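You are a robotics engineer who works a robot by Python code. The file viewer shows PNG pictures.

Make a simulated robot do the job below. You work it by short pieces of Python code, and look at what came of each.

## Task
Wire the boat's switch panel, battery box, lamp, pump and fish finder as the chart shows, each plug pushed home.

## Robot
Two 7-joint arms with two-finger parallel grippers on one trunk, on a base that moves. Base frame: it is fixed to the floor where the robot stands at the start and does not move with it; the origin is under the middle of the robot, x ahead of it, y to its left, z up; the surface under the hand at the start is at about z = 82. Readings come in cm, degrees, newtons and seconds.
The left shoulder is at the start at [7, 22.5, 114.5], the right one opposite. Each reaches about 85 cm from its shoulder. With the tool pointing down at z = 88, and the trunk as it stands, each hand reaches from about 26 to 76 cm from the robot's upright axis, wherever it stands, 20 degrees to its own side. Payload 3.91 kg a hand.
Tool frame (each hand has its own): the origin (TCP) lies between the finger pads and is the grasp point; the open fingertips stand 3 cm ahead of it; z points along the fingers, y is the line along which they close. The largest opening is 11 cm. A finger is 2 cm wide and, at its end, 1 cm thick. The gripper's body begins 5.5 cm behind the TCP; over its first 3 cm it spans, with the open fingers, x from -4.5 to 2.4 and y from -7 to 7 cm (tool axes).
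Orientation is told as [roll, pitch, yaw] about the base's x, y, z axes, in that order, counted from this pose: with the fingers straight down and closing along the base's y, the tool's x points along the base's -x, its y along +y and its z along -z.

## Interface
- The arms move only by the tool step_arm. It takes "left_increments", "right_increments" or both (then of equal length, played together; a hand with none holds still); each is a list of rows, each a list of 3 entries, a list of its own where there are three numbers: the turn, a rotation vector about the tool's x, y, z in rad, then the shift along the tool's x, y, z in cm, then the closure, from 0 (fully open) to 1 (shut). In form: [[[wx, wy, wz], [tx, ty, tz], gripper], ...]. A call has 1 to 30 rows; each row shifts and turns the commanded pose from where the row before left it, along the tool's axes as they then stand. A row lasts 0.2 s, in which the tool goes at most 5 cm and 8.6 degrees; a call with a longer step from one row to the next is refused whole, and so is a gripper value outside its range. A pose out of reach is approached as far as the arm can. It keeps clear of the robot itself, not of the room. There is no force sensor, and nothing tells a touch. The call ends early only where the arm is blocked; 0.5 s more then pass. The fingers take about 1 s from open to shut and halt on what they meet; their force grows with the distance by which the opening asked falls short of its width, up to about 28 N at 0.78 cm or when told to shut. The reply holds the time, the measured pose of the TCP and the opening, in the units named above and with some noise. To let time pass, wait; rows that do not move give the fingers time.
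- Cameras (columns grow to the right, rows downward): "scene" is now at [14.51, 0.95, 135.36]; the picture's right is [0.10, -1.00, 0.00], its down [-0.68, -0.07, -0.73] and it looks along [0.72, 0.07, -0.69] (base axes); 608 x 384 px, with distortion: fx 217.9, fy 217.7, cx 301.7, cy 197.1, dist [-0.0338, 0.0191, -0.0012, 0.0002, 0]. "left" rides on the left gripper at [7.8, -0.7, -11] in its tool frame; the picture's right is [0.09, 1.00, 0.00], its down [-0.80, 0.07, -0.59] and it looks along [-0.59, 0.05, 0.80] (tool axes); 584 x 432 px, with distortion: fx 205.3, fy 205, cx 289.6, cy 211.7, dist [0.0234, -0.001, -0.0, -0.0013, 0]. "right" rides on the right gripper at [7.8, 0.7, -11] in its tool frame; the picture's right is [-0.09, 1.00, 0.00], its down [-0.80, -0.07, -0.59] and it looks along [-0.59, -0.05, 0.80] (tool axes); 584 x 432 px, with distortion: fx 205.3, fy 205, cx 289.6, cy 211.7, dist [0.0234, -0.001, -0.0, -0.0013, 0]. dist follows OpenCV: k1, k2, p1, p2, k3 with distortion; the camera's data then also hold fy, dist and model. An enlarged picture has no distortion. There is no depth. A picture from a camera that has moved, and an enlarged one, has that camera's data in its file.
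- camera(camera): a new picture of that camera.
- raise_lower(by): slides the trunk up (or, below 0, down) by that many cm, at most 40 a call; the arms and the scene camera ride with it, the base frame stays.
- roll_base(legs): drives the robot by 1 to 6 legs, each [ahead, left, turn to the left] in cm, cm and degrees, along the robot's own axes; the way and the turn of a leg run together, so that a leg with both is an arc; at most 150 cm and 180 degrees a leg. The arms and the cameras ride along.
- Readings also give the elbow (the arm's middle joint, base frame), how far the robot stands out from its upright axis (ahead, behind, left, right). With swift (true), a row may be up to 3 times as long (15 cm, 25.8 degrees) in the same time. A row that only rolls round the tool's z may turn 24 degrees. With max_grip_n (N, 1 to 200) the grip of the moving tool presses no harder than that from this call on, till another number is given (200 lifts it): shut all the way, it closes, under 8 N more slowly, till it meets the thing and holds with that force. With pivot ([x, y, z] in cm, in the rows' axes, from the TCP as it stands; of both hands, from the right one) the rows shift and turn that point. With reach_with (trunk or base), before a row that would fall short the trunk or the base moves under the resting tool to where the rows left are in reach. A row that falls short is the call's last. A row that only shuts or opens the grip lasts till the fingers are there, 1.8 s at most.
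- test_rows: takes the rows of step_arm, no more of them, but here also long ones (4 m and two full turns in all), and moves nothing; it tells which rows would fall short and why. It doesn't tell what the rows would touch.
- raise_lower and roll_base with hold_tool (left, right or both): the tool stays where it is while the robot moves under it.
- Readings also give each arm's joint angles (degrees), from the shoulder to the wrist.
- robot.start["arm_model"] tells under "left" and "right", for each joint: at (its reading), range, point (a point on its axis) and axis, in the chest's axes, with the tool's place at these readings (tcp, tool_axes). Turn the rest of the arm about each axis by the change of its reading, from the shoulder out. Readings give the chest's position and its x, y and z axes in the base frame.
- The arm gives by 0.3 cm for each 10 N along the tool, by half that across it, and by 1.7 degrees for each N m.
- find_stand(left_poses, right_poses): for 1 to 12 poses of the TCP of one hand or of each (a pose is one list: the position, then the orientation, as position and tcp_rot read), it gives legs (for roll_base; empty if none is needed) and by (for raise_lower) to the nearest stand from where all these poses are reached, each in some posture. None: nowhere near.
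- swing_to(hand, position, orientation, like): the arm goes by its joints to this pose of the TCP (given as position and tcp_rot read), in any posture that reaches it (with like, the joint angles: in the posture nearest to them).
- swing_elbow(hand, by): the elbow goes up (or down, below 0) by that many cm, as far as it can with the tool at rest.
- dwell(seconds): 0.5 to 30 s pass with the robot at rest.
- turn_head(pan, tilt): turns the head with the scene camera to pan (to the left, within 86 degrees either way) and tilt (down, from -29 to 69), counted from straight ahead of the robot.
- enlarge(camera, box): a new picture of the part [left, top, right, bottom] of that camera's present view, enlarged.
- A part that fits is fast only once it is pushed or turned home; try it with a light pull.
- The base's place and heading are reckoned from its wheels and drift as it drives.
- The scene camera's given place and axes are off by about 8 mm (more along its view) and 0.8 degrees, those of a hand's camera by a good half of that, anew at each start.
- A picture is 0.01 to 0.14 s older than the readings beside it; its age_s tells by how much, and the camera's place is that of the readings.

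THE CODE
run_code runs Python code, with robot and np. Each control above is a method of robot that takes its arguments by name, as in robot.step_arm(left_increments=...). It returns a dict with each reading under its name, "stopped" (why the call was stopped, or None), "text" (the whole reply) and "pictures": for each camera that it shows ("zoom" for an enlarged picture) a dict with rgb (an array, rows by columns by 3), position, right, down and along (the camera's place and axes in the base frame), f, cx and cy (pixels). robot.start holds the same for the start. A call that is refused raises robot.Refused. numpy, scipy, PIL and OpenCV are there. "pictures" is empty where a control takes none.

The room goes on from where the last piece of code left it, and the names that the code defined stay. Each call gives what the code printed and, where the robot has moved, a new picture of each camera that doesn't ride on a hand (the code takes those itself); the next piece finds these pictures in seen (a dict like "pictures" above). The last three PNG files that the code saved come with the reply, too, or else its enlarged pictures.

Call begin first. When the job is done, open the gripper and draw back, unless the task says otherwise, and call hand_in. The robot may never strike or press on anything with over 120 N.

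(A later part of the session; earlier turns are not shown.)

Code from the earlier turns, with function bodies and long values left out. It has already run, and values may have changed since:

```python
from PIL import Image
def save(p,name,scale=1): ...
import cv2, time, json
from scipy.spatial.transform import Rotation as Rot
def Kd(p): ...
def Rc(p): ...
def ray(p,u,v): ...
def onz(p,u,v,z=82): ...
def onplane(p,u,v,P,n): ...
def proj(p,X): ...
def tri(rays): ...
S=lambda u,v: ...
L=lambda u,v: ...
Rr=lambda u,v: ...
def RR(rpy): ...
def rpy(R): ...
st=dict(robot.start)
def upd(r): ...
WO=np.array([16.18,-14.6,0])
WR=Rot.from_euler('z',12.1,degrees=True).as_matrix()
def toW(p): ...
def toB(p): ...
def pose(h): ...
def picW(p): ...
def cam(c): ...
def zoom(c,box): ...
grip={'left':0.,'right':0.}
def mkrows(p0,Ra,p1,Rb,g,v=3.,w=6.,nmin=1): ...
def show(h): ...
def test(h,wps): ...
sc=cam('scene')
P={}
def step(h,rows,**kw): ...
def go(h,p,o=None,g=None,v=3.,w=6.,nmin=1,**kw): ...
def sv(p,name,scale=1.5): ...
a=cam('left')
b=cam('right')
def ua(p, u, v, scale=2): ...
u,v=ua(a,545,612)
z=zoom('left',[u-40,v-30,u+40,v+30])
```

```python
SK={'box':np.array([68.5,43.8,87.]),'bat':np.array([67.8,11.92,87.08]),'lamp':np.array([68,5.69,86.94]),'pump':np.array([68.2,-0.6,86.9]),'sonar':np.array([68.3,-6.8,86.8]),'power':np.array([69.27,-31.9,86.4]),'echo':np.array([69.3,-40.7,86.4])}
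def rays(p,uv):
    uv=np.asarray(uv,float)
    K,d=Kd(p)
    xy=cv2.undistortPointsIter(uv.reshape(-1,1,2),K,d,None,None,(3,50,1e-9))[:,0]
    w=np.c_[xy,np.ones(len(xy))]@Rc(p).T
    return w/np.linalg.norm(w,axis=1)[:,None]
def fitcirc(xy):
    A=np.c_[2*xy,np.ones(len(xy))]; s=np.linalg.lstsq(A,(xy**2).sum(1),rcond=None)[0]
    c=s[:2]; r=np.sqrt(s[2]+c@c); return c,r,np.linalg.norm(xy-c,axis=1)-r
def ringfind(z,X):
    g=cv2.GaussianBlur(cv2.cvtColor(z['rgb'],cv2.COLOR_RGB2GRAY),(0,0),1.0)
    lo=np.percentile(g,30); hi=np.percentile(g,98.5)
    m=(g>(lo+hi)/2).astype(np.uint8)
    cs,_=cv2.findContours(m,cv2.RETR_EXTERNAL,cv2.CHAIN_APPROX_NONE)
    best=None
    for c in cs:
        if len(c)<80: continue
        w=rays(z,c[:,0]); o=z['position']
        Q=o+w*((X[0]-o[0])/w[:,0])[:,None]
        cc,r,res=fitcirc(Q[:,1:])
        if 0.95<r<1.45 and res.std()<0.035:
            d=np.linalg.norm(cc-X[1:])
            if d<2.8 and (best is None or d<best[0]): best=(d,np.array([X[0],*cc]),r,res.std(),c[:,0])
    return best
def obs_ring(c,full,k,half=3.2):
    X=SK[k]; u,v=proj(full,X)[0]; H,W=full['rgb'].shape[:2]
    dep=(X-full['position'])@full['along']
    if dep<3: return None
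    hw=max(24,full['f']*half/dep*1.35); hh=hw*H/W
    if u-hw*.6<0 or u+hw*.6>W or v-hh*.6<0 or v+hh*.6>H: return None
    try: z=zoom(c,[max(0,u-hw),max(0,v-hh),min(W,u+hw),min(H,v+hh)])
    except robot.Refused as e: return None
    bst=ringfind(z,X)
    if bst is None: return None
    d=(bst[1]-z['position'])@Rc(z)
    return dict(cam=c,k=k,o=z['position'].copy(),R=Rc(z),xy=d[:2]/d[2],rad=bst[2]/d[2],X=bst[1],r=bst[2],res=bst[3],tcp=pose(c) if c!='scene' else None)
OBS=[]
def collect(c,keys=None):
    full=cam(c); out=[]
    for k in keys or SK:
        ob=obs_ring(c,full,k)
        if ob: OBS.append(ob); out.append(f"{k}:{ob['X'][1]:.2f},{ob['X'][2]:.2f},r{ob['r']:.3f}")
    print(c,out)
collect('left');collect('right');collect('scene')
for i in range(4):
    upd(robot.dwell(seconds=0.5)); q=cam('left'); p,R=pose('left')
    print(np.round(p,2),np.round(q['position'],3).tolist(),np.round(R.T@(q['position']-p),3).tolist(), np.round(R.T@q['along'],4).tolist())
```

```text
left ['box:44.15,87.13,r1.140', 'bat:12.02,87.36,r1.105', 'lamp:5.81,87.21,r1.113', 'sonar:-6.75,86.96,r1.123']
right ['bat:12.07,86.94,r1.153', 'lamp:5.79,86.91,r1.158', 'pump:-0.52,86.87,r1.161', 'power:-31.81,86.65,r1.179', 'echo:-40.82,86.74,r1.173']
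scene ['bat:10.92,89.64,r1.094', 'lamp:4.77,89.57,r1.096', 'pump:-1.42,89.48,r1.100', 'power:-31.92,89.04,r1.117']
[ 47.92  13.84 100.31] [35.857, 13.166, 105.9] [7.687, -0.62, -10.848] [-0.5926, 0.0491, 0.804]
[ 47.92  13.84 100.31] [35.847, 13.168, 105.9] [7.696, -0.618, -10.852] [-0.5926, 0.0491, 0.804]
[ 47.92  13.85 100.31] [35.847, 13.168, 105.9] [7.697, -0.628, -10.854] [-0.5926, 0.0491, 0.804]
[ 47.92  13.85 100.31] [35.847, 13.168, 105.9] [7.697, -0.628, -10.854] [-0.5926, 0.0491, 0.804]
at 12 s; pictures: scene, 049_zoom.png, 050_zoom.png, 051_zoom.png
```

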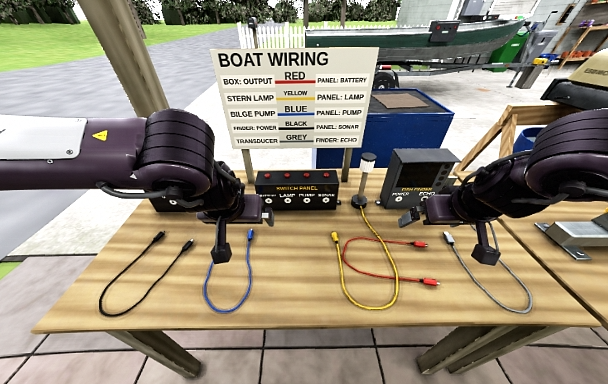

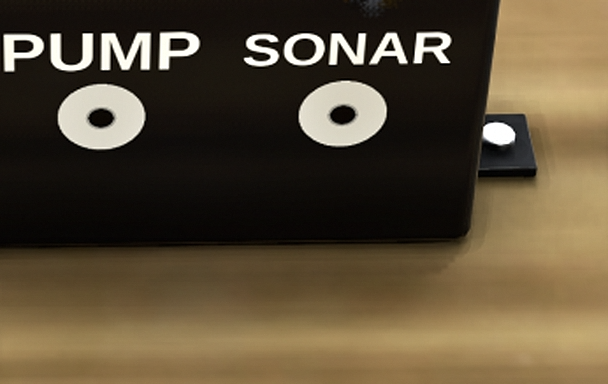

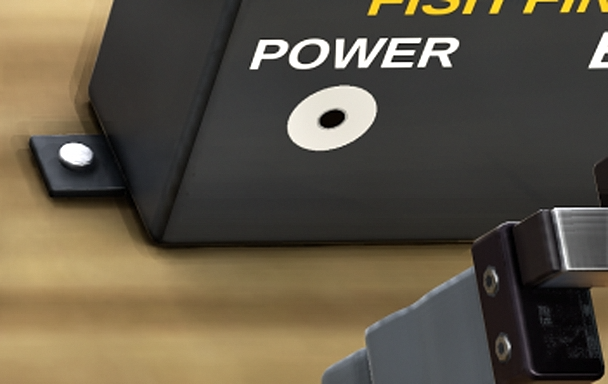

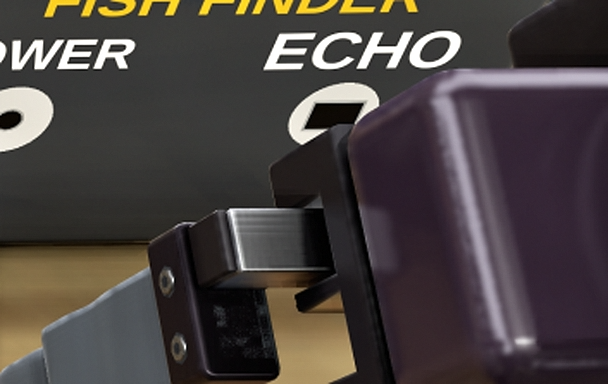

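```python
TC={'left':[],'right':[]}
def rec(h):
    q=cam(h); p,R=pose(h); TC[h].append((R.T@(q['position']-p),R.T@Rc(q)))
for p,o in [((56,8,96),(0,-30,0)),((58,2,94),(0,-25,-15)),((55,12,102),(0,-10,-25)),((54,22,97),(15,-25,-30)),((56,34,96),(0,-30,15)),((58,44,94),(0,-30,0)),((52,40,100),(-15,-15,-15)),((50,28,100),(0,-20,0))]:
    go('left',p,o); show('left'); collect('left'); rec('left')
sv(cam('left'),'a.png')
```

```text
left [56.09  8.32 95.85] [ -0.4 -30.1   0.3] gap 10.99 q [117.3, 25.5, -113.8, 104.1, -66.0, -8.6, 167.6] elb [ 32.34  34.19 126.45]
left ['box:44.28,87.08,r1.146', 'bat:11.80,87.32,r1.101', 'lamp:5.64,87.16,r1.108']
  off by [-0.09 -0.39  0.03] 0.6
clock: 14.7
left_position: [72.47, -0.89, 94.03]
left_tcp_rot: [0.4, -24.8, -3.5]
left_finger_gap: 10.99
left_joint angles: [113.3, 16.6, -113.3, 91.8, -60.5, -0.1, 150.8]
left_elbow: [43.77, 21.75, 1
left [57.91  1.61 94.03] [  0.4 -24.8 -15.6] gap 10.99 q [113.3, 16.6, -113.3, 91.8, -60.5, -0.1, 150.8] elb [ 34.6   29.76 125.57]
left ['lamp:5.65,87.36,r1.096', 'pump:-0.51,87.22,r1.106', 'sonar:-6.72,87.14,r1.112', 'power:-31.88,86.45,r1.147', 'echo:-40.70,86.40,r1.143']
left [ 54.79  12.08 101.83] [ -0.4 -10.3 -24.9] gap 10.99 q [124.2, 28.6, -113.7, 92.3, -73.3, 23.3, 128.6] elb [ 30.32  35.56 129.41]
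left ['bat:12.30,88.01,r1.088', 'lamp:6.13,87.78,r1.097', 'pump:-0.14,87.57,r1.106', 'sonar:-6.39,87.42,r1.105']
left [54.19 22.06 97.09] [ 15.2 -25.2 -29.9] gap 10.99 q [127.3, 48.6, -123.5, 114.5, -63.8, -6.8, 126.3] elb [ 24.45  44.23 125.98]
left ['box:44.53,86.97,r1.145', 'bat:12.70,87.30,r1.102', 'lamp:6.42,87.16,r1.115', 'power:-32.11,86.21,r1.152', 'echo:-40.97,86.15,r1.145']
left [55.83 33.99 95.88] [  0.  -29.6  14.9] gap 10.99 q [122.3, 62.6, -120.5, 107.3, -68.1, -11.9, 146.6] elb [ 20.53  48.61 121.99]
left ['box:44.32,86.82,r1.149', 'bat:12.55,87.02,r1.107']
  off by [-0.12  0.4   0.32] 0.4
clock: 21.3
left_position: [63.47, 40.95, 94.32]
left_tcp_rot: [0.3, -30.3, 12.0]
left_finger_gap: 10.99
left_joint angles: [118.2, 74.0, -119.8, 93.6, -58.2, -2.7, 109.0]
left_elbow: [21.47, 39.12, 1
left [57.88 44.4  94.32] [  0.3 -30.3  -0.1] gap 10.99 q [118.2, 74.0, -119.8, 93.6, -58.2, -2.7, 109.0] elb [ 16.43  51.42 118.54]
left ['box:44.37,86.76,r1.155']
left [ 52.08  39.63 100.02] [-14.8 -15.  -14.7] gap 10.99 q [123.6, 68.6, -115.6, 85.6, -81.0, 25.8, 92.1] elb [ 18.4   49.98 121.21]
left ['sonar:-6.25,87.07,r1.119', 'power:-32.85,86.24,r1.160', 'echo:-41.72,86.20,r1.160']
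left [49.92 28.19 99.82] [ -0.3 -19.9  -0.1] gap 10.99 q [131.1, 61.1, -118.7, 115.2, -76.4, 4.9, 142.2] elb [ 19.86  48.18 124.41]
left ['lamp:5.86,87.04,r1.112', 'pump:-0.57,86.88,r1.131', 'sonar:-6.98,86.80,r1.136']
at 24 s; pictures: scene, a.png
```

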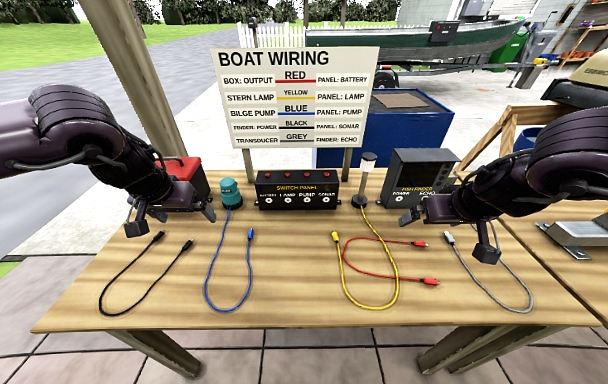

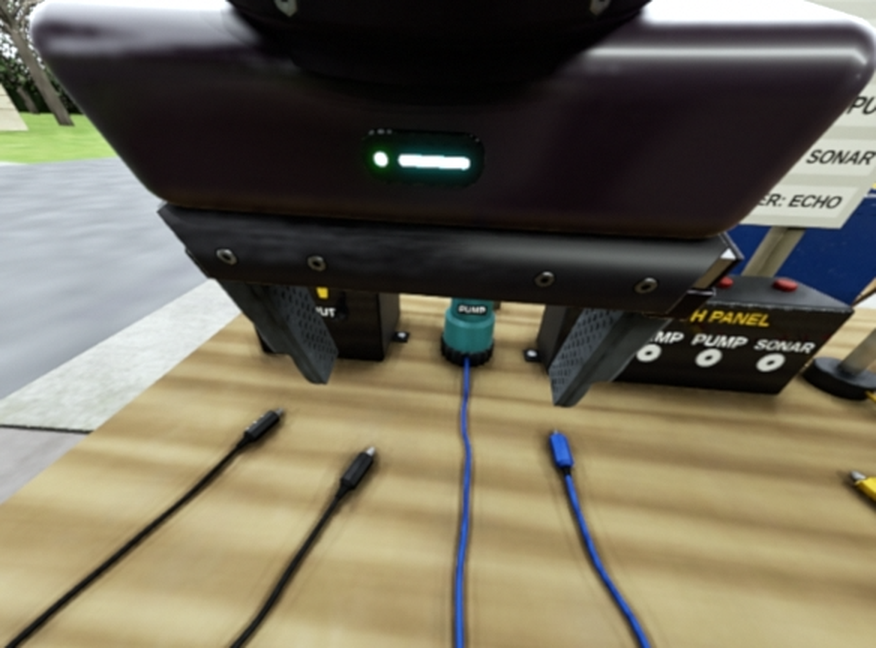

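```python
for p,o in [((57,-38,96),(0,-30,0)),((58,-32,94),(0,-25,-15)),((55,-42,102),(0,-10,20)),((54,-22,98),(-15,-25,30)),((56,-8,96),(0,-30,15)),((58,-3,94),(0,-30,0)),((52,-5,100),(15,-15,15)),((50,-26,100),(0,-20,0))]:
    go('right',p,o); show('right'); collect('right'); rec('right')
sv(cam('right'),'a.png')
for h in TC:
    print(np.array([t[0] for t in TC[h]]))
    print(np.array([Rot.from_matrix(t[1]).as_euler('xyz',degrees=True) for t in TC[h]]))
```

```text
right [ 57.06 -38.23  95.95] [ -0.3 -30.1  -0.5] gap 11.0 q [121.8, 70.6, -120.8, 100.9, -61.2, -5.2, 119.2] elb [ 17.56 -49.98 119.72]
right ['sonar:-6.81,86.95,r1.169', 'power:-31.43,86.61,r1.191', 'echo:-40.53,86.69,r1.181']
right [ 58.22 -31.93  93.8 ] [ -0.1 -25.1 -14.9] gap 11.0 q [115.5, 55.4, -117.6, 98.5, -67.6, -7.9, 146.0] elb [ 24.01 -45.85 121.84]
right ['power:-31.44,86.79,r1.189', 'echo:-40.53,86.86,r1.182']
right [ 54.66 -42.02 101.98] [  0.3 -10.   20.1] gap 11.0 q [132.5, 56.2, -128.8, 78.1, -82.3, 23.0, 87.4] elb [ 21.35 -46.06 125.45]
right ['bat:11.13,87.57,r1.154', 'power:-31.70,86.76,r1.183', 'echo:-40.78,86.89,r1.176']
right [ 54.36 -21.96  97.94] [-15.2 -24.9  29.9] gap 11.0 q [126.1, 50.1, -120.2, 114.1, -66.5, -6.3, 124.7] elb [ 24.48 -44.12 125.73]
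right ['sonar:-7.55,87.15,r1.157', 'power:-32.45,86.75,r1.181', 'echo:-41.48,86.82,r1.176']
  off by [-0.53  0.03 -0.01] 0.6
clock: 32.5
left_position: [59.05, 23.25, 99.83]
left_tcp_rot: [-0.4, -19.9, 11.9]
left_finger_gap: 10.99
left_joint angles: [131.1, 61.2, -118.6, 115.4, -76.4, 4.9, 142.1]
left_elbow: [25.45, 37.08, 
right [55.47 -7.97 95.99] [ -0.2 -30.   15.7] gap 11.0 q [116.5, 32.8, -113.0, 107.6, -59.8, -7.2, 148.6] elb [ 30.64 -36.76 125.22]
right ['lamp:5.49,87.09,r1.157', 'pump:-0.88,87.03,r1.159', 'sonar:-7.33,87.04,r1.159', 'power:-32.72,86.74,r1.182']
right [58.37 -3.1  94.  ] [  0.5 -30.3  -0.8] gap 11.0 q [111.9, 16.4, -111.9, 93.6, -66.0, -9.6, 167.3] elb [ 34.61 -29.03 124.63]
right ['pump:-0.62,87.11,r1.154', 'sonar:-7.04,87.11,r1.156', 'power:-32.68,86.82,r1.180']
right [ 52.15  -4.68 100.01] [ 14.7 -14.7  15.2] gap 11.0 q [115.9, 33.2, -104.5, 100.8, -64.3, 18.1, 145.6] elb [ 30.69 -37.1  125.36]
right ['box:46.20,86.62,r1.210', 'bat:11.63,87.77,r1.141', 'lamp:5.36,87.71,r1.146', 'pump:-0.96,87.65,r1.146', 'sonar:-7.34,87.67,r1.146']
right [ 49.84 -26.09 100.11] [  0.3 -19.9   0. ] gap 11.0 q [130.1, 59.0, -117.4, 115.5, -76.4, 5.0, 144.6] elb [ 20.81 -46.86 124.85]
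right ['bat:11.88,87.34,r1.149', 'lamp:5.65,87.27,r1.155', 'pump:-0.64,87.19,r1.156', 'power:-31.85,86.76,r1.175', 'echo:-40.84,86.83,r1.169']
[[  7.89  -0.85 -11.05]
 [  7.8   -0.52 -11.15]
 [  7.8   -0.6  -10.91]
 [  7.8   -0.62 -11.02]
 [  7.79  -0.61 -11.06]
 [  7.87  -0.81 -11.22]
 [  7.71  -0.66 -10.92]
 [  7.92  -0.75 -11.19]]
[[-36.54   0.14  85.03]
 [-36.43   0.02  84.99]
 [-36.52  -0.03  85.04]
 [-36.35  -0.08  84.91]
 [-36.66   0.05  85.03]
 [-36.53  -0.04  84.93]
 [-36.47  -0.09  84.96]
 [-36.46  -0.07  84.91]]
[[  7.77   0.65 -10.88]
 [  7.85   0.74 -11.12]
 [  7.69   0.66 -11.08]
 [  7.9    0.69 -11.07]
 [  7.76   0.72 -10.89]
 [  7.65   0.7  -11.01]
 [  7.65   0.82 -10.99]
 [  7.72   0.58 -10.81]]
[[-36.4    0.09  94.96]
 [-36.39   0.05  94.95]
 [-36.43   0.08  95.14]
 [-36.5    0.13  95.13]
 [-36.57   0.02  95.14]
 [-36.33  -0.01  94.97]
 [-36.41   0.04  94.88]
 [-36.48  -0.03  95.12]]
at 39 s; pictures: scene, a.png
```

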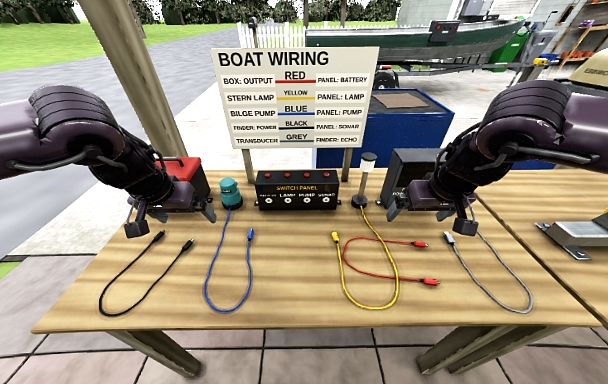

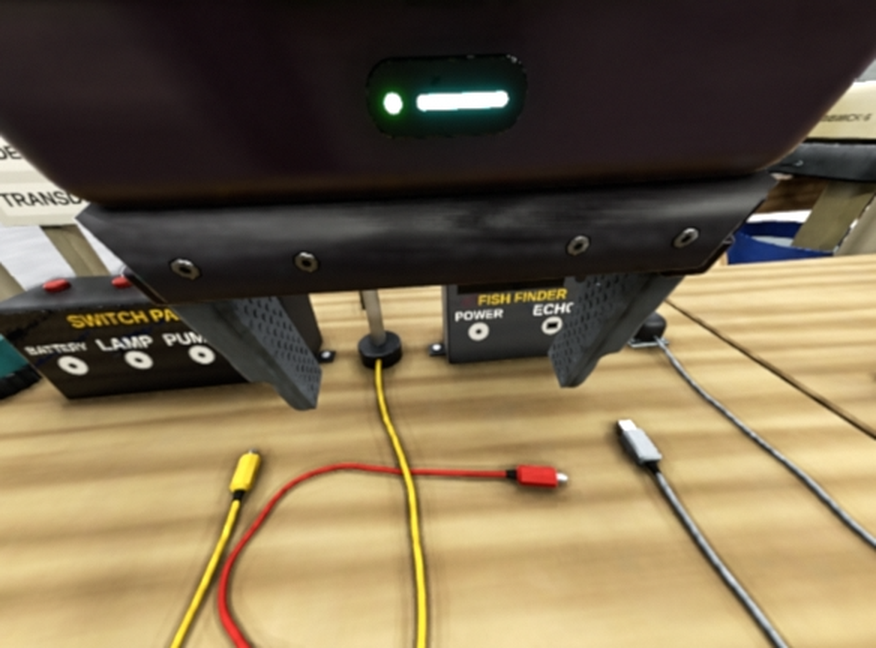

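```python
from scipy.optimize import least_squares
keys=list(SK)
def unpack(x):
    return {'left':x[0:6],'right':x[6:12]},{k:x[12+3*i:15+3*i] for i,k in enumerate(keys)},x[-1]
HO=[o for o in OBS if o['cam']!='scene']
def resid(x,det=False):
    C,X,rad=unpack(x); out=[]
    for o in HO:
        c=C[o['cam']]; R=o['R']@Rot.from_rotvec(c[3:]).as_matrix(); oo=o['o']+o['R']@c[:3]
        d=(X[o['k']]-oo)@R
        out.append([*((d[:2]/d[2]-o['xy'])*d[2]),(rad/d[2]-o['rad'])*d[2]*1.0])
    out=np.array(out)
    if det: return out
    return np.r_[out.ravel()/0.03,x[0:3]/.5,x[6:9]/.5,x[3:6]/.01,x[9:12]/.01]
x0=np.r_[np.zeros(12),np.concatenate([SK[k] for k in keys]),1.15]
s=least_squares(resid,x0,loss='soft_l1')
C,X,rad=unpack(s.x)
cov=np.linalg.inv(s.jac.T@s.jac); sd=np.sqrt(np.diag(cov))
for h in C: print(h,C[h][:3],np.degrees(C[h][3:]))
print(sd[:3],np.degrees(sd[3:6]),sd[12:15])
for k in X: print(k,X[k])
print(rad)
e=resid(s.x,True); print(e.std(0)); 
for o,ee in zip(HO,e): print(o['cam'][0],o['k'],np.round(ee,3).tolist(),end='; ')
```

```text
left [-0.15  0.6   0.22] [ 0.25  0.19 -0.52]
right [-0.25  0.31  1.25] [-0.15  0.18  0.28]
[0.04 0.08 0.03] [0.07 0.03 0.03] [0.05 0.05 0.05]
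box [68.73 44.31 87.19]
bat [69.25 11.95 87.03]
lamp [69.28  5.56 87.04]
pump [69.36 -0.85 87.03]
sonar [69.46 -7.22 87.03]
power [ 69.79 -31.9   86.93]
echo [ 69.9  -40.73  86.92]
1.1479724522502095
[0.07 0.04 0.01]
l box [0.121, -0.009, 0.006]; l bat [-0.009, -0.045, 0.005]; l lamp [-0.021, -0.057, 0.005]; l sonar [-0.032, -0.035, 0.002]; r bat [-0.085, 0.1, -0.01]; r lamp [0.001, 0.07, -0.009]; r pump [-0.006, 0.065, -0.007]; r power [0.011, -0.004, -0.003]; r echo [0.013, -0.016, -0.0]; l box [-0.01, 0.047, -0.001]; l bat [-0.008, 0.017, -0.002]; l lamp [0.024, 0.015, 0.0]; l lamp [-0.016, -0.027, 0.004]; l pump [-0.029, -0.03, 0.003]; l sonar [-0.001, -0.021, -0.001]; l power [-0.008, -0.056, 0.005]; l echo [-0.007, -0.059, 0.008]; l bat [0.015, -0.011, 0.007]; l lamp [-0.01, -0.019, 0.008]; l pump [-0.031, -0.014, 0.008]; l sonar [-0.029, 0.036, 0.013]; l box [0.026, 0.088, 0.001]; l bat [0.022, 0.05, 0.0]; l lamp [0.006, 0.037, -0.003]; l power [0.009, 0.018, 0.006]; l echo [0.003, 0.026, 0.012]; l box [-0.004, -0.004, 0.005]; l bat [0.008, 0.003, -0.001]; l box [-0.014, -0.03, 0.001]; l sonar [-0.009, -0.002, 0.009]; l power [-0.002, -0.012, 0.004]; l echo [-0.02, -0.003, 0.002]; l lamp [0.159, 0.078, 0.011]; l pump [0.167, 0.07, -0.001]; l sonar [0.24, 0.086, -0.004]; r sonar [-0.008, 0.004, -0.015]; r power [-0.036, -0.018, -0.006]; r echo [-0.04, -0.011, -0.0]; r power [0.018, 0.003, -0.007]; r echo [0.053, -0.005, -0.003]; r bat [0.035, -0.011, -0.018]; r power [-0.023, 0.014, -0.001]; r echo [-0.048, 0.014, 0.001]; r sonar [0.143, -0.024, -0.006]; r power [0.094, -0.017, 0.0]; r echo [0.075, -0.004, 0.002]; r lamp [-0.028, 0.029, -0.007]; r pump [-0.021, 0.034, -0.003]; r sonar [0.013, 0.059, -0.003]; r power [-0.029, 0.039, 0.004]; r pump [0.036, 0.0, 0.0];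 r sonar [0.057, 0.018, -0.001]; r power [-0.001, -0.008, 0.008]; r box [-0.027, -0.024, -0.015]; r bat [-0.191, -0.041, -0.004]; r lamp [-0.166, -0.064, -0.003]; r pump [-0.186, -0.068, 0.002]; r sonar [-0.181, -0.045, 0.003]; r bat [0.031, -0.018, -0.009]; r lamp [0.103, -0.029, -0.008]; r pump [0.094, -0.015, -0.005]; r power [0.024, 0.048, 0.002]; r echo [-0.002, 0.072, 0.005];
at 39 s; pictures: none, as the robot has not moved
```

```python
pid=[];last=None;n=-1
for o in HO:
    key=(o['cam'],tuple(np.round(o['o'],0)))
    if last is None or last[0]!=o['cam'] or np.linalg.norm(last[1]-o['o'])>0.5: n+=1
    last=(o['cam'],o['o']); pid.append(n)
NP=n+1
def resid2(x,det=False):
    C,X,rad=unpack(x[:34]); fs={'left':x[34],'right':x[35]}; D=x[36:].reshape(NP,6); out=[]
    for o,i in zip(HO,pid):
        c=C[o['cam']]; R=o['R']@Rot.from_rotvec(c[3:]+D[i,3:]).as_matrix(); oo=o['o']+o['R']@c[:3]+D[i,:3]
        d=(X[o['k']]-oo)@R; f=1+fs[o['cam']]
        out.append([*((f*d[:2]/d[2]-o['xy'])*d[2]),(f*rad/d[2]-o['rad'])*d[2]])
    out=np.array(out)
    if det: return out
    return np.r_[(out/np.array([.015,.015,.006])).ravel(),x[0:3]/.7,x[6:9]/.7,x[3:6]/.01,x[9:12]/.01,x[34:36]/.01,(D/np.array([.06]*3+[.001]*3)).ravel()]
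s2=least_squares(resid2,np.r_[s.x,0,0,np.zeros(NP*6)],loss='soft_l1')
C2,X2,rad2=unpack(s2.x[:34]); sd=np.sqrt(np.diag(np.linalg.inv(s2.jac.T@s2.jac)))
for h in C2: print(h,C2[h][:3],np.degrees(C2[h][3:]))
print('fs',s2.x[34:36].tolist(),sd[34:36].tolist(),rad2); print(sd[:3],np.degrees(sd[3:6]),sd[12:15])
for k in X2: print(k,X2[k])
print(resid2(s2.x,True).std(0).tolist()); D=s2.x[36:].reshape(NP,6); print(np.c_[D[:,:3],np.degrees(D[:,3:])])
```

```text
left [-0.12  0.58  0.3 ] [ 0.23  0.23 -0.52]
right [-0.13  0.34  1.36] [-0.09  0.1   0.25]
fs [-0.005683861257645045, -0.005791559805229267] [0.0038150834432756795, 0.0042427469992741065] 1.1479264518147447
[0.1  0.13 0.15] [0.11 0.08 0.07] [0.11 0.11 0.14]
box [68.7  44.37 87.16]
bat [69.16 12.   87.07]
lamp [69.24  5.59 87.07]
pump [69.32 -0.81 87.05]
sonar [69.4  -7.2  87.04]
power [ 69.69 -31.82  87.  ]
echo [ 69.79 -40.64  86.99]
[0.003606431094174595, 0.0038783409980445737, 0.005926151009621734]
[[-0.04 -0.01  0.    0.01 -0.01 -0.  ]
 [ 0.08  0.01 -0.01 -0.    0.    0.11]
 [ 0.09  0.03 -0.01 -0.   -0.03 -0.  ]
 [-0.02 -0.04 -0.01  0.01 -0.01  0.04]
 [-0.08  0.    0.04 -0.01 -0.01 -0.04]
 [ 0.03 -0.02  0.02 -0.02 -0.01  0.03]
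 [-0.01 -0.01  0.    0.01  0.   -0.03]
 [-0.01  0.   -0.04  0.01  0.    0.  ]
 [-0.02 -0.   -0.01  0.01  0.02  0.  ]
 [ 0.08  0.07  0.01 -0.03  0.08  0.01]
 [-0.02 -0.02  0.    0.   -0.   -0.  ]
 [ 0.03 -0.   -0.02  0.    0.    0.  ]
 [-0.01  0.    0.02 -0.    0.01 -0.02]
 [-0.01  0.08 -0.02  0.01  0.02 -0.05]
 [ 0.04 -0.01  0.02 -0.01 -0.06 -0.  ]
 [-0.02 -0.    0.01  0.   -0.01  0.01]
 [-0.03 -0.2  -0.07  0.01  0.01  0.06]
 [-0.01  0.03  0.05 -0.02  0.   -0.08]]
at 39 s; pictures: none, as the robot has not moved
```

```python
SK={k:v.copy() for k,v in X2.items()}
FS={'left':s2.x[34],'right':s2.x[35],'scene':0}
CC={h:C2[h].copy() for h in C2}; CC['scene']=np.zeros(6)
TCAM={h:(np.array([7.8,-.68 if h=='left' else .68,-11.0]),Rot.from_matrix([t[1] for t in TC[h]]).mean().as_matrix()) for h in TC}
def corr(p,c):
    q=picW(p); q['cam']=c; R=Rc(q)
    if c!='scene':
        Rt=R@TCAM[c][1].T; q['Rt']=Rt; q['pt']=q['position']-Rt@TCAM[c][0]
    q['position']=q['position']+R@CC[c][:3]; R=R@Rot.from_rotvec(CC[c][3:]).as_matrix()
    q['right'],q['down'],q['along']=R[:,0],R[:,1],R[:,2]
    q['f']=q['f']*(1+FS[c])
    if 'fy' in q: q['fy']=q['fy']*(1+FS[c])
    return q
def cam(c): return corr(robot.camera(camera=c)['pictures'][c],c)
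def zoom(c,box): return corr(robot.enlarge(camera=c,box=[float(b) for b in box])['pictures']['zoom'],c)
def zat(c,X,half=3.):
    full=cam(c); u,v=proj(full,X)[0]; H,W=full['rgb'].shape[:2]
    dep=(np.array(X)-full['position'])@full['along']
    hh=max(14,full['f']*half/dep); hw=hh*W/H
    u=np.clip(u,hw,W-hw); v=np.clip(v,hh,H-hh)
    return zoom(c,[max(0,u-hw),max(0,v-hh),min(W,u+hw),min(H,v+hh)])
def wait(t=0.5): return upd(robot.dwell(seconds=t))
go('left',(55,16,93),(0,-20,-10)); show('left')
print(test('right',[((50,-15,100),(0,-20,45)),((56,-2,94),(0,-25,80))]))
go('right',(50,-15,100),(0,-20,45)); go('right',(56,-4,94),(0,-25,80)); show('right'); wait()
PB=np.array([59.5,16.5,83])
za=zat('left',PB); sv(za,'a.png'); zb=zat('right',PB); sv(zb,'b.png')
```

```text
left [55.27 16.07 93.12] [  0.2 -20.   -9.8] gap 10.99 q [116.3, 38.7, -116.9, 104.1, -63.7, 0.8, 144.8] elb [ 29.65  40.27 124.32]
every row is in reach
right [56.04 -3.84 93.98] [ -0.1 -24.9  79.8] gap 11.0 q [113.0, 28.5, -116.8, 90.2, -48.2, 26.3, 80.3] elb [ 32.21 -35.11 124.31]
at 45 s; pictures: scene, a.png, b.png
```

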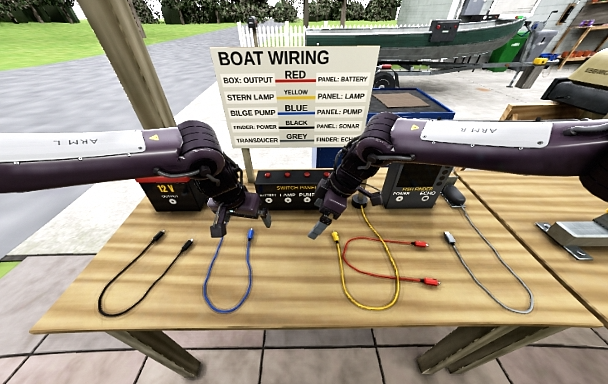

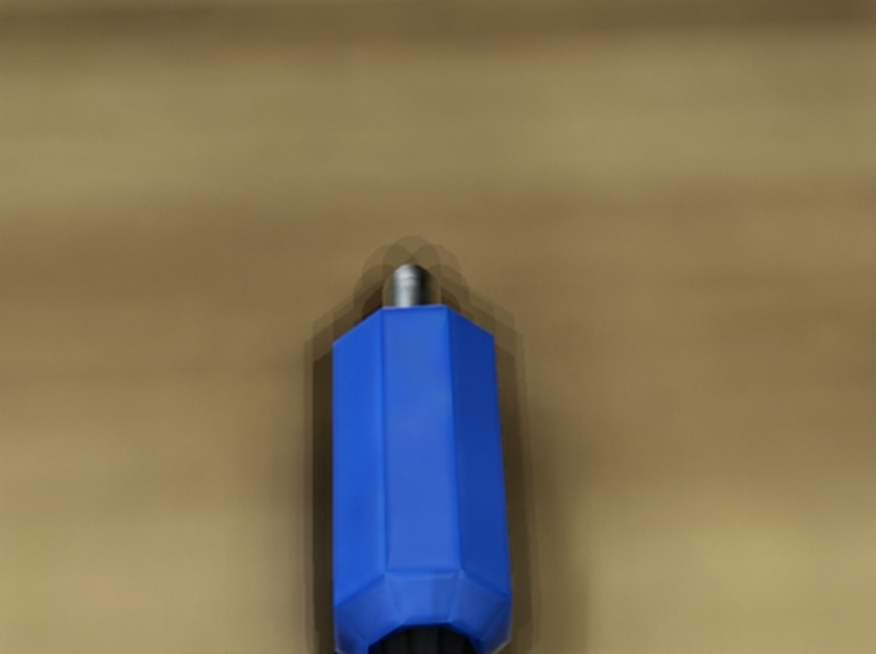

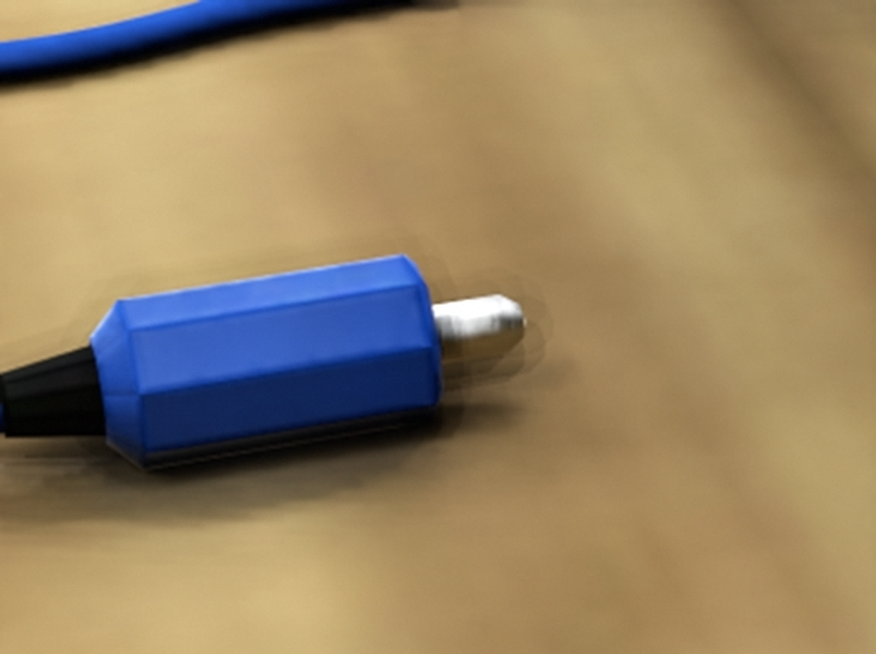

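```python
def rz(p,u,v,scale=1.5): return ray(p,*ua(p,u,v,scale))
V={}
for n,A,B in [('FL',(384,307),(403,255)),('FR',(447,306),(417,281)),('RL',(387,571),(120,299)),('RR',(461,570),(128,330)),('FR2',(494,336),(436,343)),('RR2',(509,597),(141,393)),('tip',(411,270),(525,320))]:
    V[n],e=tri([rz(za,*A),rz(zb,*B)]); print(n,V[n],e)
print('len',np.linalg.norm(V['FL']-V['RL']),np.linalg.norm(V['FR']-V['RR']),'edge',np.linalg.norm(V['FL']-V['FR']),np.linalg.norm(V['RL']-V['RR']),np.linalg.norm(V['RR2']-V['RR']))
a=cam('left'); sv(a,'a.png',2)
print(a['pt'],rpy(a['Rt']))
```

```text
FL [59.32 16.99 83.53] [0.0, 0.0]
FR [59.31 16.42 83.54] [0.02, 0.02]
RL [56.66 17.01 83.53] [0.02, 0.02]
RR [56.64 16.41 83.52] [0.02, 0.02]
FR2 [59.35 15.99 83.09] [0.04, 0.04]
RR2 [56.65 16.   83.09] [0.01, 0.01]
tip [60.38 16.72 82.78] [0.01, 0.01]
len 2.657717096938494 2.6755147428355217 edge 0.5658592588964442 0.6005332182645632 0.5912754073229453
[55.24 15.97 93.03] [  0.17 -19.95  -9.91]
at 45 s; pictures: a.png
```

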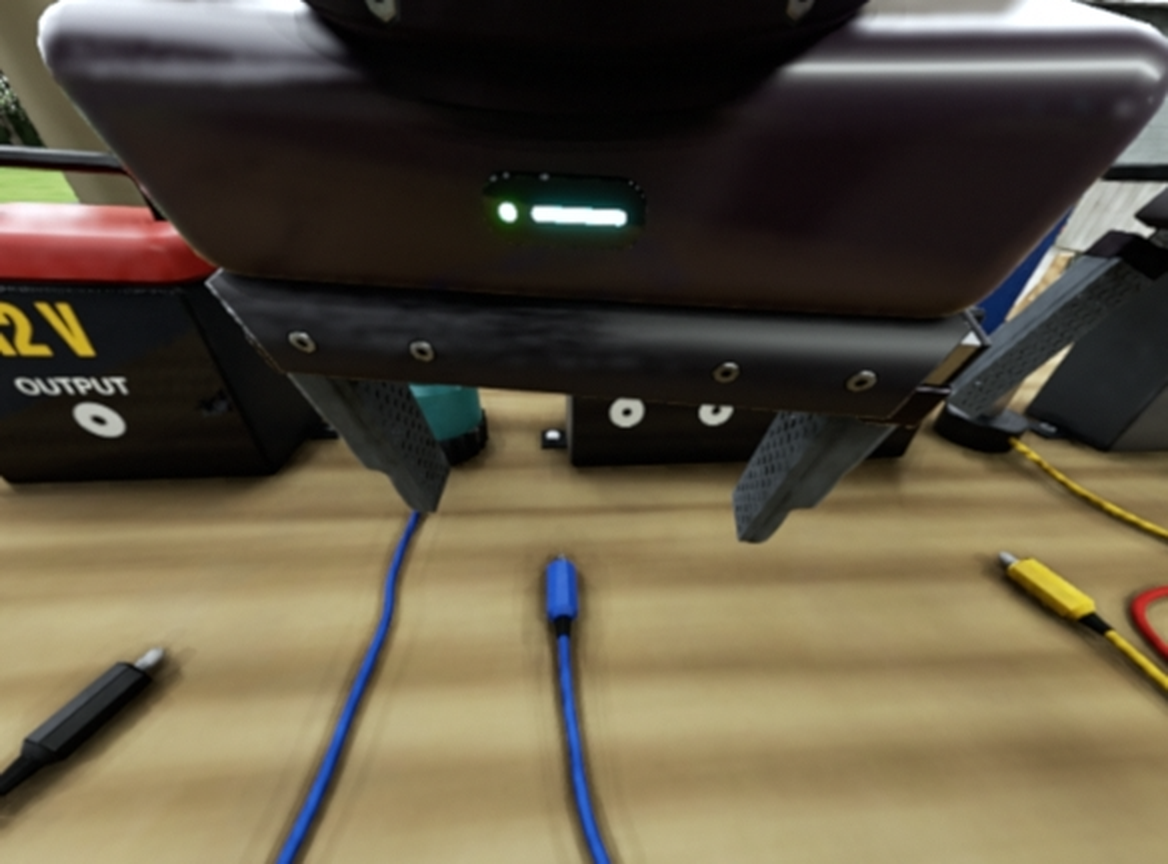

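```python
def cmdpose(h):
    q=cam(h); p,R=pose(h)
    return q['pt'],q['Rt']
def fine(h,p,o,tol=0.06,n=3,g=None,v=2.,w=5.):
    Rb=RR(o) if np.ndim(o)==1 else o; p=np.array(p,float)
    if g is not None: grip[h]=g
    for i in range(n):
        p0,Ra=cmdpose(h)
        if i>0 and np.linalg.norm(p0-p)<tol and np.degrees(Rot.from_matrix(Ra.T@Rb).magnitude())<0.25: break
        rows=mkrows(p0,Ra,p,Rb,grip[h],v,w)
        for j in range(0,len(rows),30):
            r=step(h,rows[j:j+30])
            if r['stopped']: return r
        wait(0.5)
    p0,Ra=cmdpose(h); print(h,'at',p0,rpy(Ra),'err',p0-p,'gap',st[h+'_finger_gap'],'q7',st[h+'_joint angles'][6])
def overlay(p,polys,name,scale=1.5):
    im=p['rgb'].copy(); H,W=im.shape[:2]
    im=cv2.resize(im,(int(W*scale),int(H*scale)),interpolation=cv2.INTER_CUBIC)
    for pts,col in polys:
        uv=(proj(p,pts)+.5)*scale-.5
        if len(uv)==1: cv2.drawMarker(im,tuple(int(round(t)) for t in uv[0]),col,cv2.MARKER_CROSS,12,1)
        else: cv2.polylines(im,[np.round(uv*16).astype(np.int32)],False,col,1,cv2.LINE_AA,4)
    if p['cam']!='scene': im=im[::-1,::-1]
    Image.fromarray(np.ascontiguousarray(im)).save(name)
def fingerpolys(h,pt,Rt,gap):
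    out=[]
    for sgn in(1,-1):
        pts=np.array([[1,0,-2],[1,0,3],[-1,0,3],[-1,0,-2]],float); pts[:,1]=sgn*gap/2
        out.append((pt+pts@Rt.T,(255,0,0)))
    out.append((pt[None],(0,255,0)))
    return out
fine('left',(56.5,16.7,89),(0,-25,0),g=0.68)
pt,Rt=cmdpose('left')
zb=zat('right',pt+np.array([0,0,-1]),half=7); overlay(zb,fingerpolys('left',pt,Rt,st['left_finger_gap']),'b.png')
za=zat('left',pt+np.array([1,0,-3]),half=5); overlay(za,fingerpolys('left',pt,Rt,st['left_finger_gap']),'a.png')
```

```text
left at [56.51 16.74 89.  ] [ -0.1  -24.71  -0.06] err [ 0.01  0.04 -0.  ] gap 3.54 q7 154.2
at 49 s; pictures: scene, b.png, a.png
```

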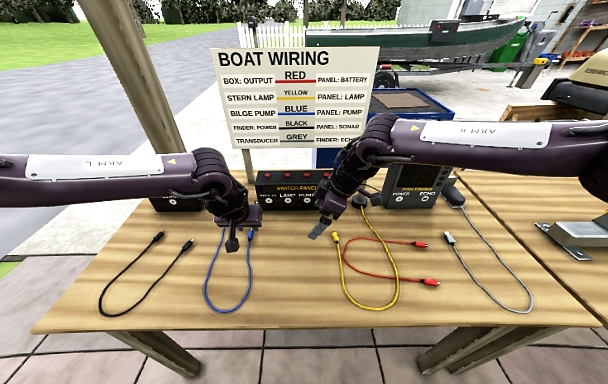

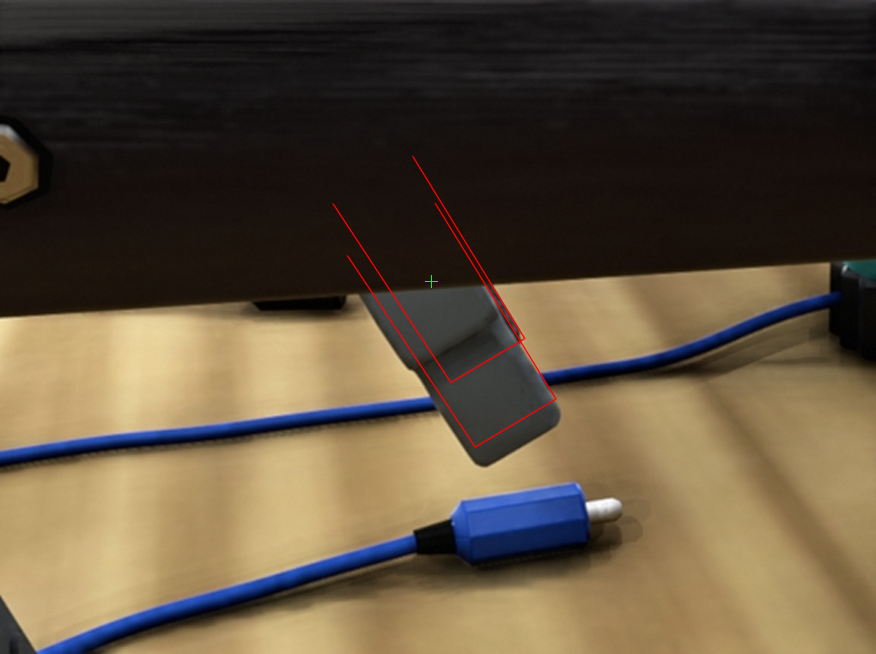

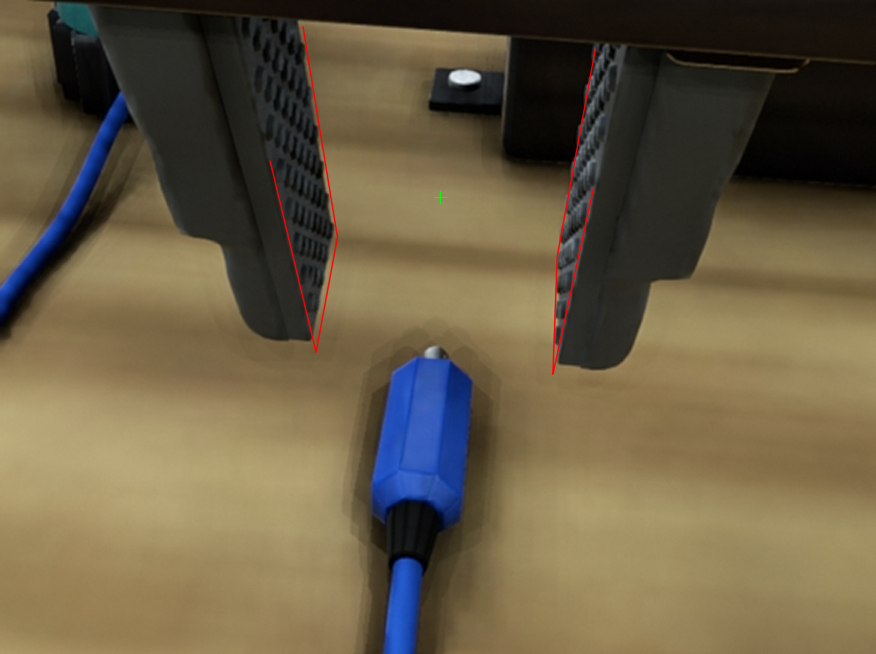

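```python
TH=25.; ZG=85.2; BACK=2.7
def plugpolys(F,ax,up=np.array([0,0,1.]),L=2.67,col=(255,255,0)):
    ax=ax/np.linalg.norm(ax); s=np.cross(up,ax); s/=np.linalg.norm(s); u=np.cross(ax,s)
    an=np.radians(22.5+45*np.arange(9)); ring=0.75/np.cos(np.pi/8)*(np.outer(np.cos(an),s)+np.outer(np.sin(an),u))
    out=[(F+ring,col),(F-L*ax+ring,col),((F+ax*1.0)[None],col)]
    return out
FB=np.array([59.33,16.70,82.78])
fine('left',(FB[0]-BACK,FB[1],86.2),(0,-TH,0))
fine('left',(FB[0]-BACK,FB[1],ZG),(0,-TH,0),v=0.7)
pt,Rt=cmdpose('left')
pol=fingerpolys('left',pt,Rt,st['left_finger_gap'])+plugpolys(FB,np.array([1.,0,0]))
zb=zat('right',FB-[1.5,0,0],half=3.5); overlay(zb,pol,'b.png')
za=zat('left',FB-[1.5,0,0],half=3); overlay(za,pol,'a.png')
```

```text
left at [56.69 16.8  86.34] [ -0.1  -25.04   0.47] err [0.06 0.1  0.14] gap 3.54 q7 152.6
left at [56.55 16.7  85.27] [ -0.15 -24.87  -0.16] err [-0.08  0.    0.07] gap 3.51 q7 151.5
at 56 s; pictures: scene, b.png, a.png
```

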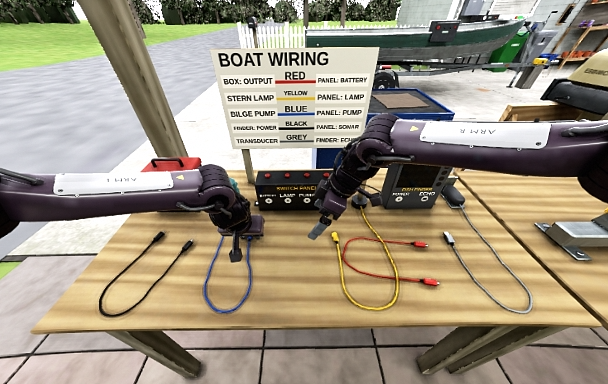

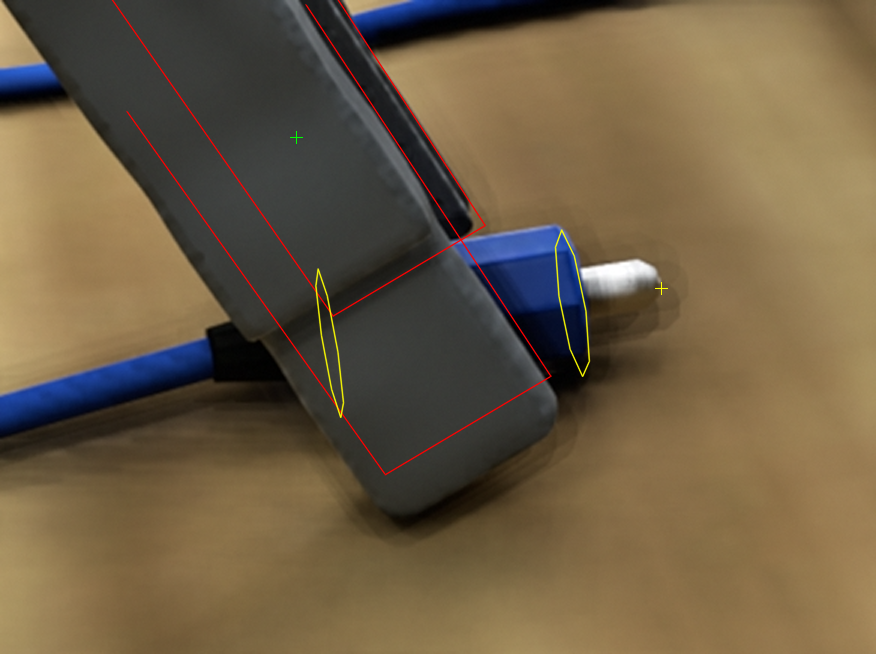

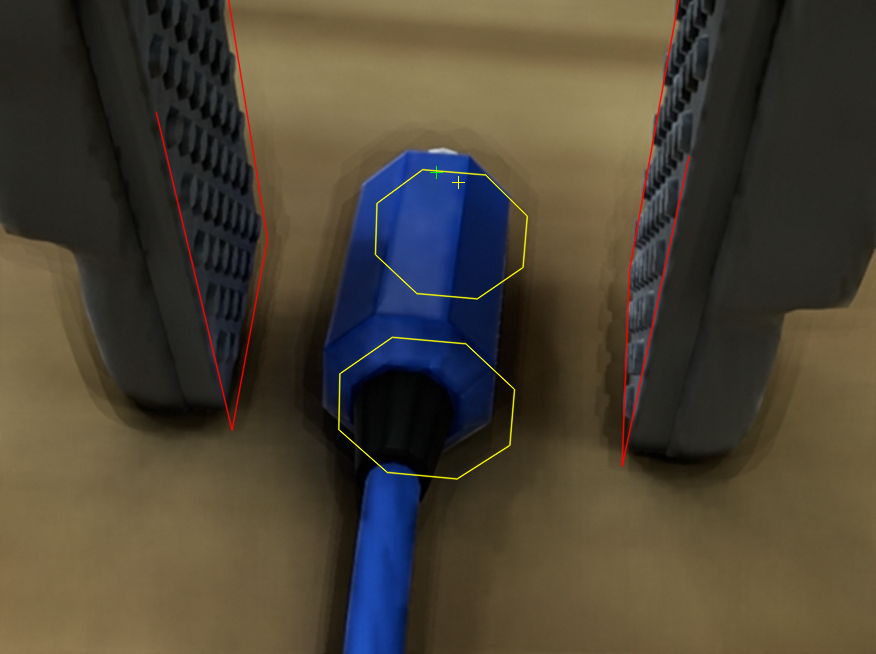

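```python
def rel(h,d=(0,0,0),rv=(0,0,0),g=None,v=1.,w=4.,pivot=None,settle=0.5,**kw):
    # shift d and turn rv (deg), both in the work frame, from the commanded pose; pivot: work-frame offset from TCP
    p0,Ra=pose(h); dR=Rot.from_rotvec(np.radians(rv)).as_matrix(); d=np.array(d,float)
    if pivot is not None: d=d+np.array(pivot)-dR@np.array(pivot)
    if g is not None: grip[h]=g
    rows=mkrows(p0,Ra,p0+d,dR@Ra,grip[h],v,w)
    for j in range(0,len(rows),30):
        r=step(h,rows[j:j+30],**kw)
        if r['stopped']: break
    if settle: wait(settle)
    return r
def setgrip(h,g,**kw):
    grip[h]=g; step(h,[[[0,0,0],[0,0,0],float(g)]],**kw); wait(0.5); print(h,'gap',st[h+'_finger_gap'])
rel('left',(0,0.15,0))
setgrip('left',1.0)
za=zat('left',FB-[1.5,0,0],half=3); sv(za,'a.png')
rel('left',(0,0,4.3)); show('left')
zc=zat('left',FB-[1.5,0,-4.3],half=3); sv(zc,'b.png')
zb=zat('right',FB-[1.5,0,-4.3],half=3.5); sv(zb,'c.png')
```

```text
left gap 1.35
left [56.78 17.05 89.24] [  0.  -24.8   0.1] gap 1.35 q [109.1, 38.8, -115.9, 103.1, -62.0, -11.1, 152.7] elb [ 30.63  40.04 121.69]
at 60 s; pictures: scene, a.png, b.png, c.png
```

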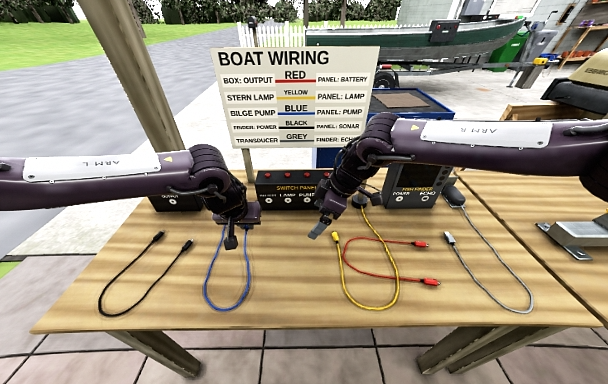

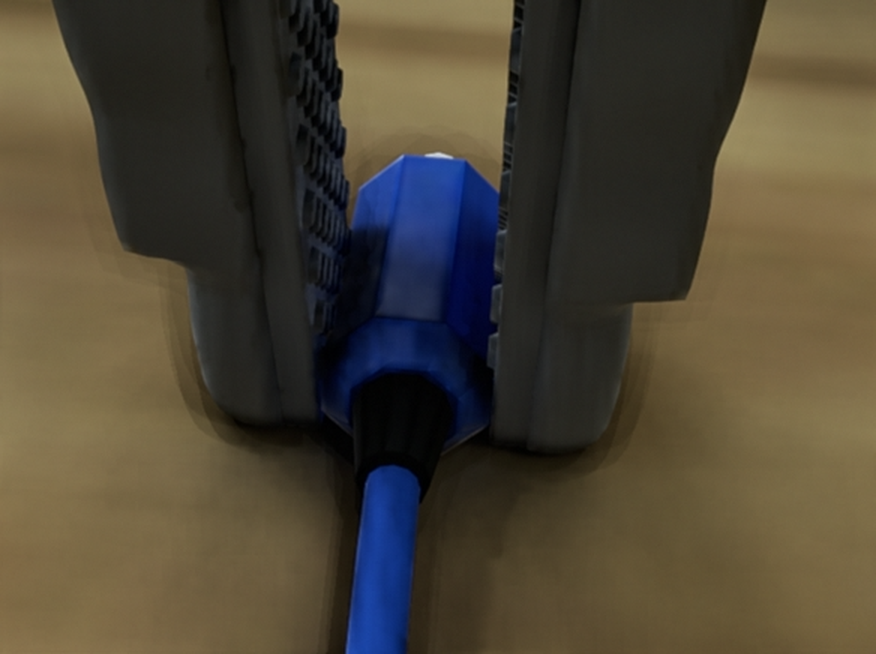

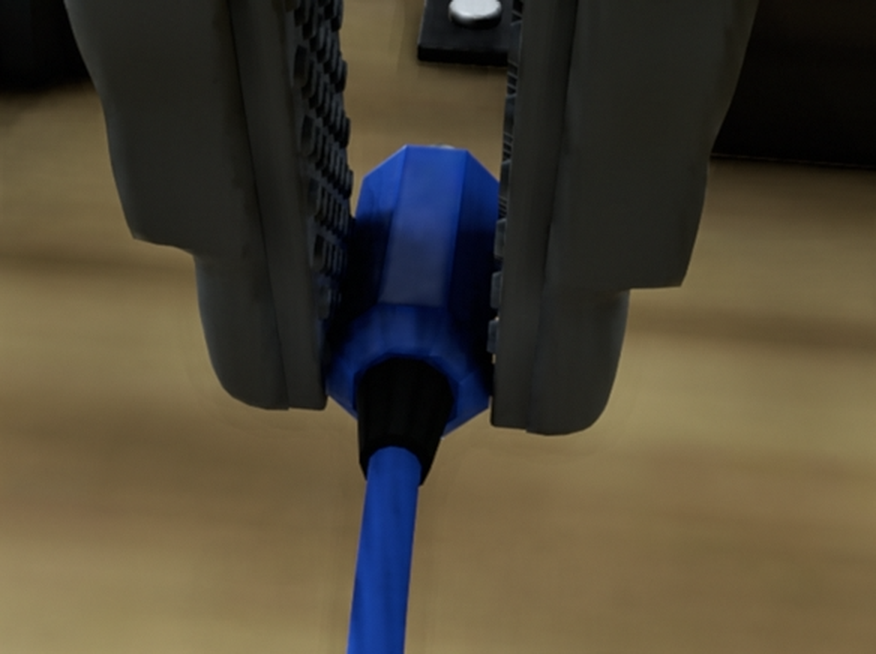

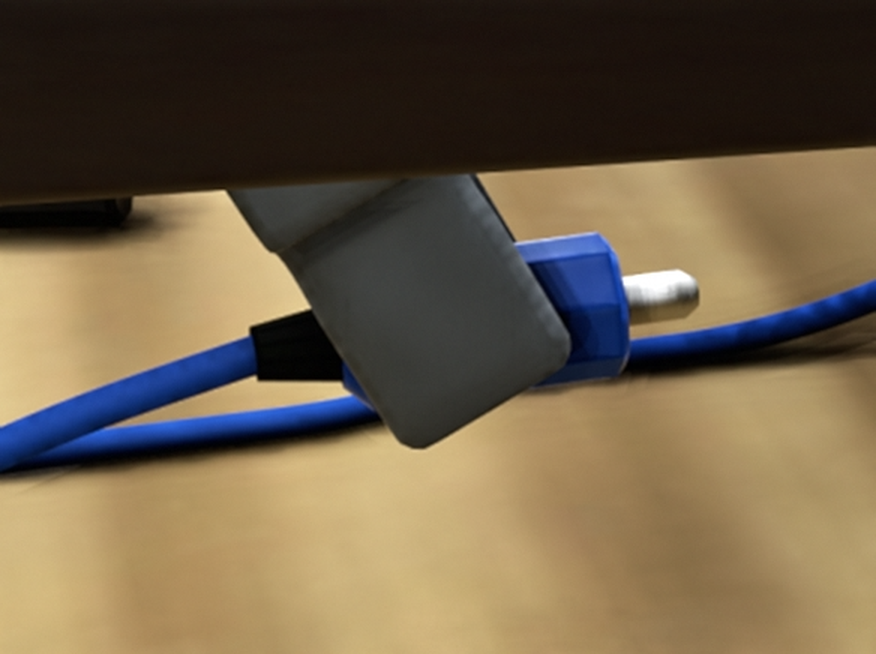

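```python
go('right',(52,-16,96),(0,-30,70)); go('right',(55,-20,92),(0,-40,62)); show('right')
AX=np.array([np.cos(np.radians(.7)),np.sin(np.radians(.7)),0])
tgt=SK['pump']-AX*(BACK+3.8)+[0,0,2.33]
print(test('left',[(tgt,(0,-TH,.7)),(tgt+AX*4.2,(0,-TH,.7))]))
go('left',tgt,(0,-TH,.7),v=1.5); wait(); show('left')
za=zat('left',SK['pump']-AX*3,half=2.8); sv(za,'a.png')
zb=zat('right',SK['pump']-AX*3,half=3.5); sv(zb,'b.png')
```

```text
off by [ 0.44 -0.25 -0.28] 0.3
clock: 62.3
left_position: [68.22, 13.82, 89.41]
left_tcp_rot: [0.0, -24.8, 12.1]
left_finger_gap: 1.35
left_joint angles: [108.9, 38.7, -115.9, 103.0, -61.8, -11.3, 152.7]
left_elbow: [37.92, 30.92, 
right [ 55.44 -20.25  91.72] [ -0.1 -40.3  62. ] gap 11.0 q [110.5, 63.4, -120.8, 103.1, -36.9, 19.7, 75.1] elb [ 21.41 -48.26 118.58]
every row is in reach
left [62.74 -1.04 89.33] [  0.  -25.3   0.4] gap 1.35 q [102.3, 3.8, -110.6, 70.2, -65.7, -5.5, 158.1] elb [ 36.5   23.15 119.82]
at 66 s; pictures: scene, a.png, b.png
```

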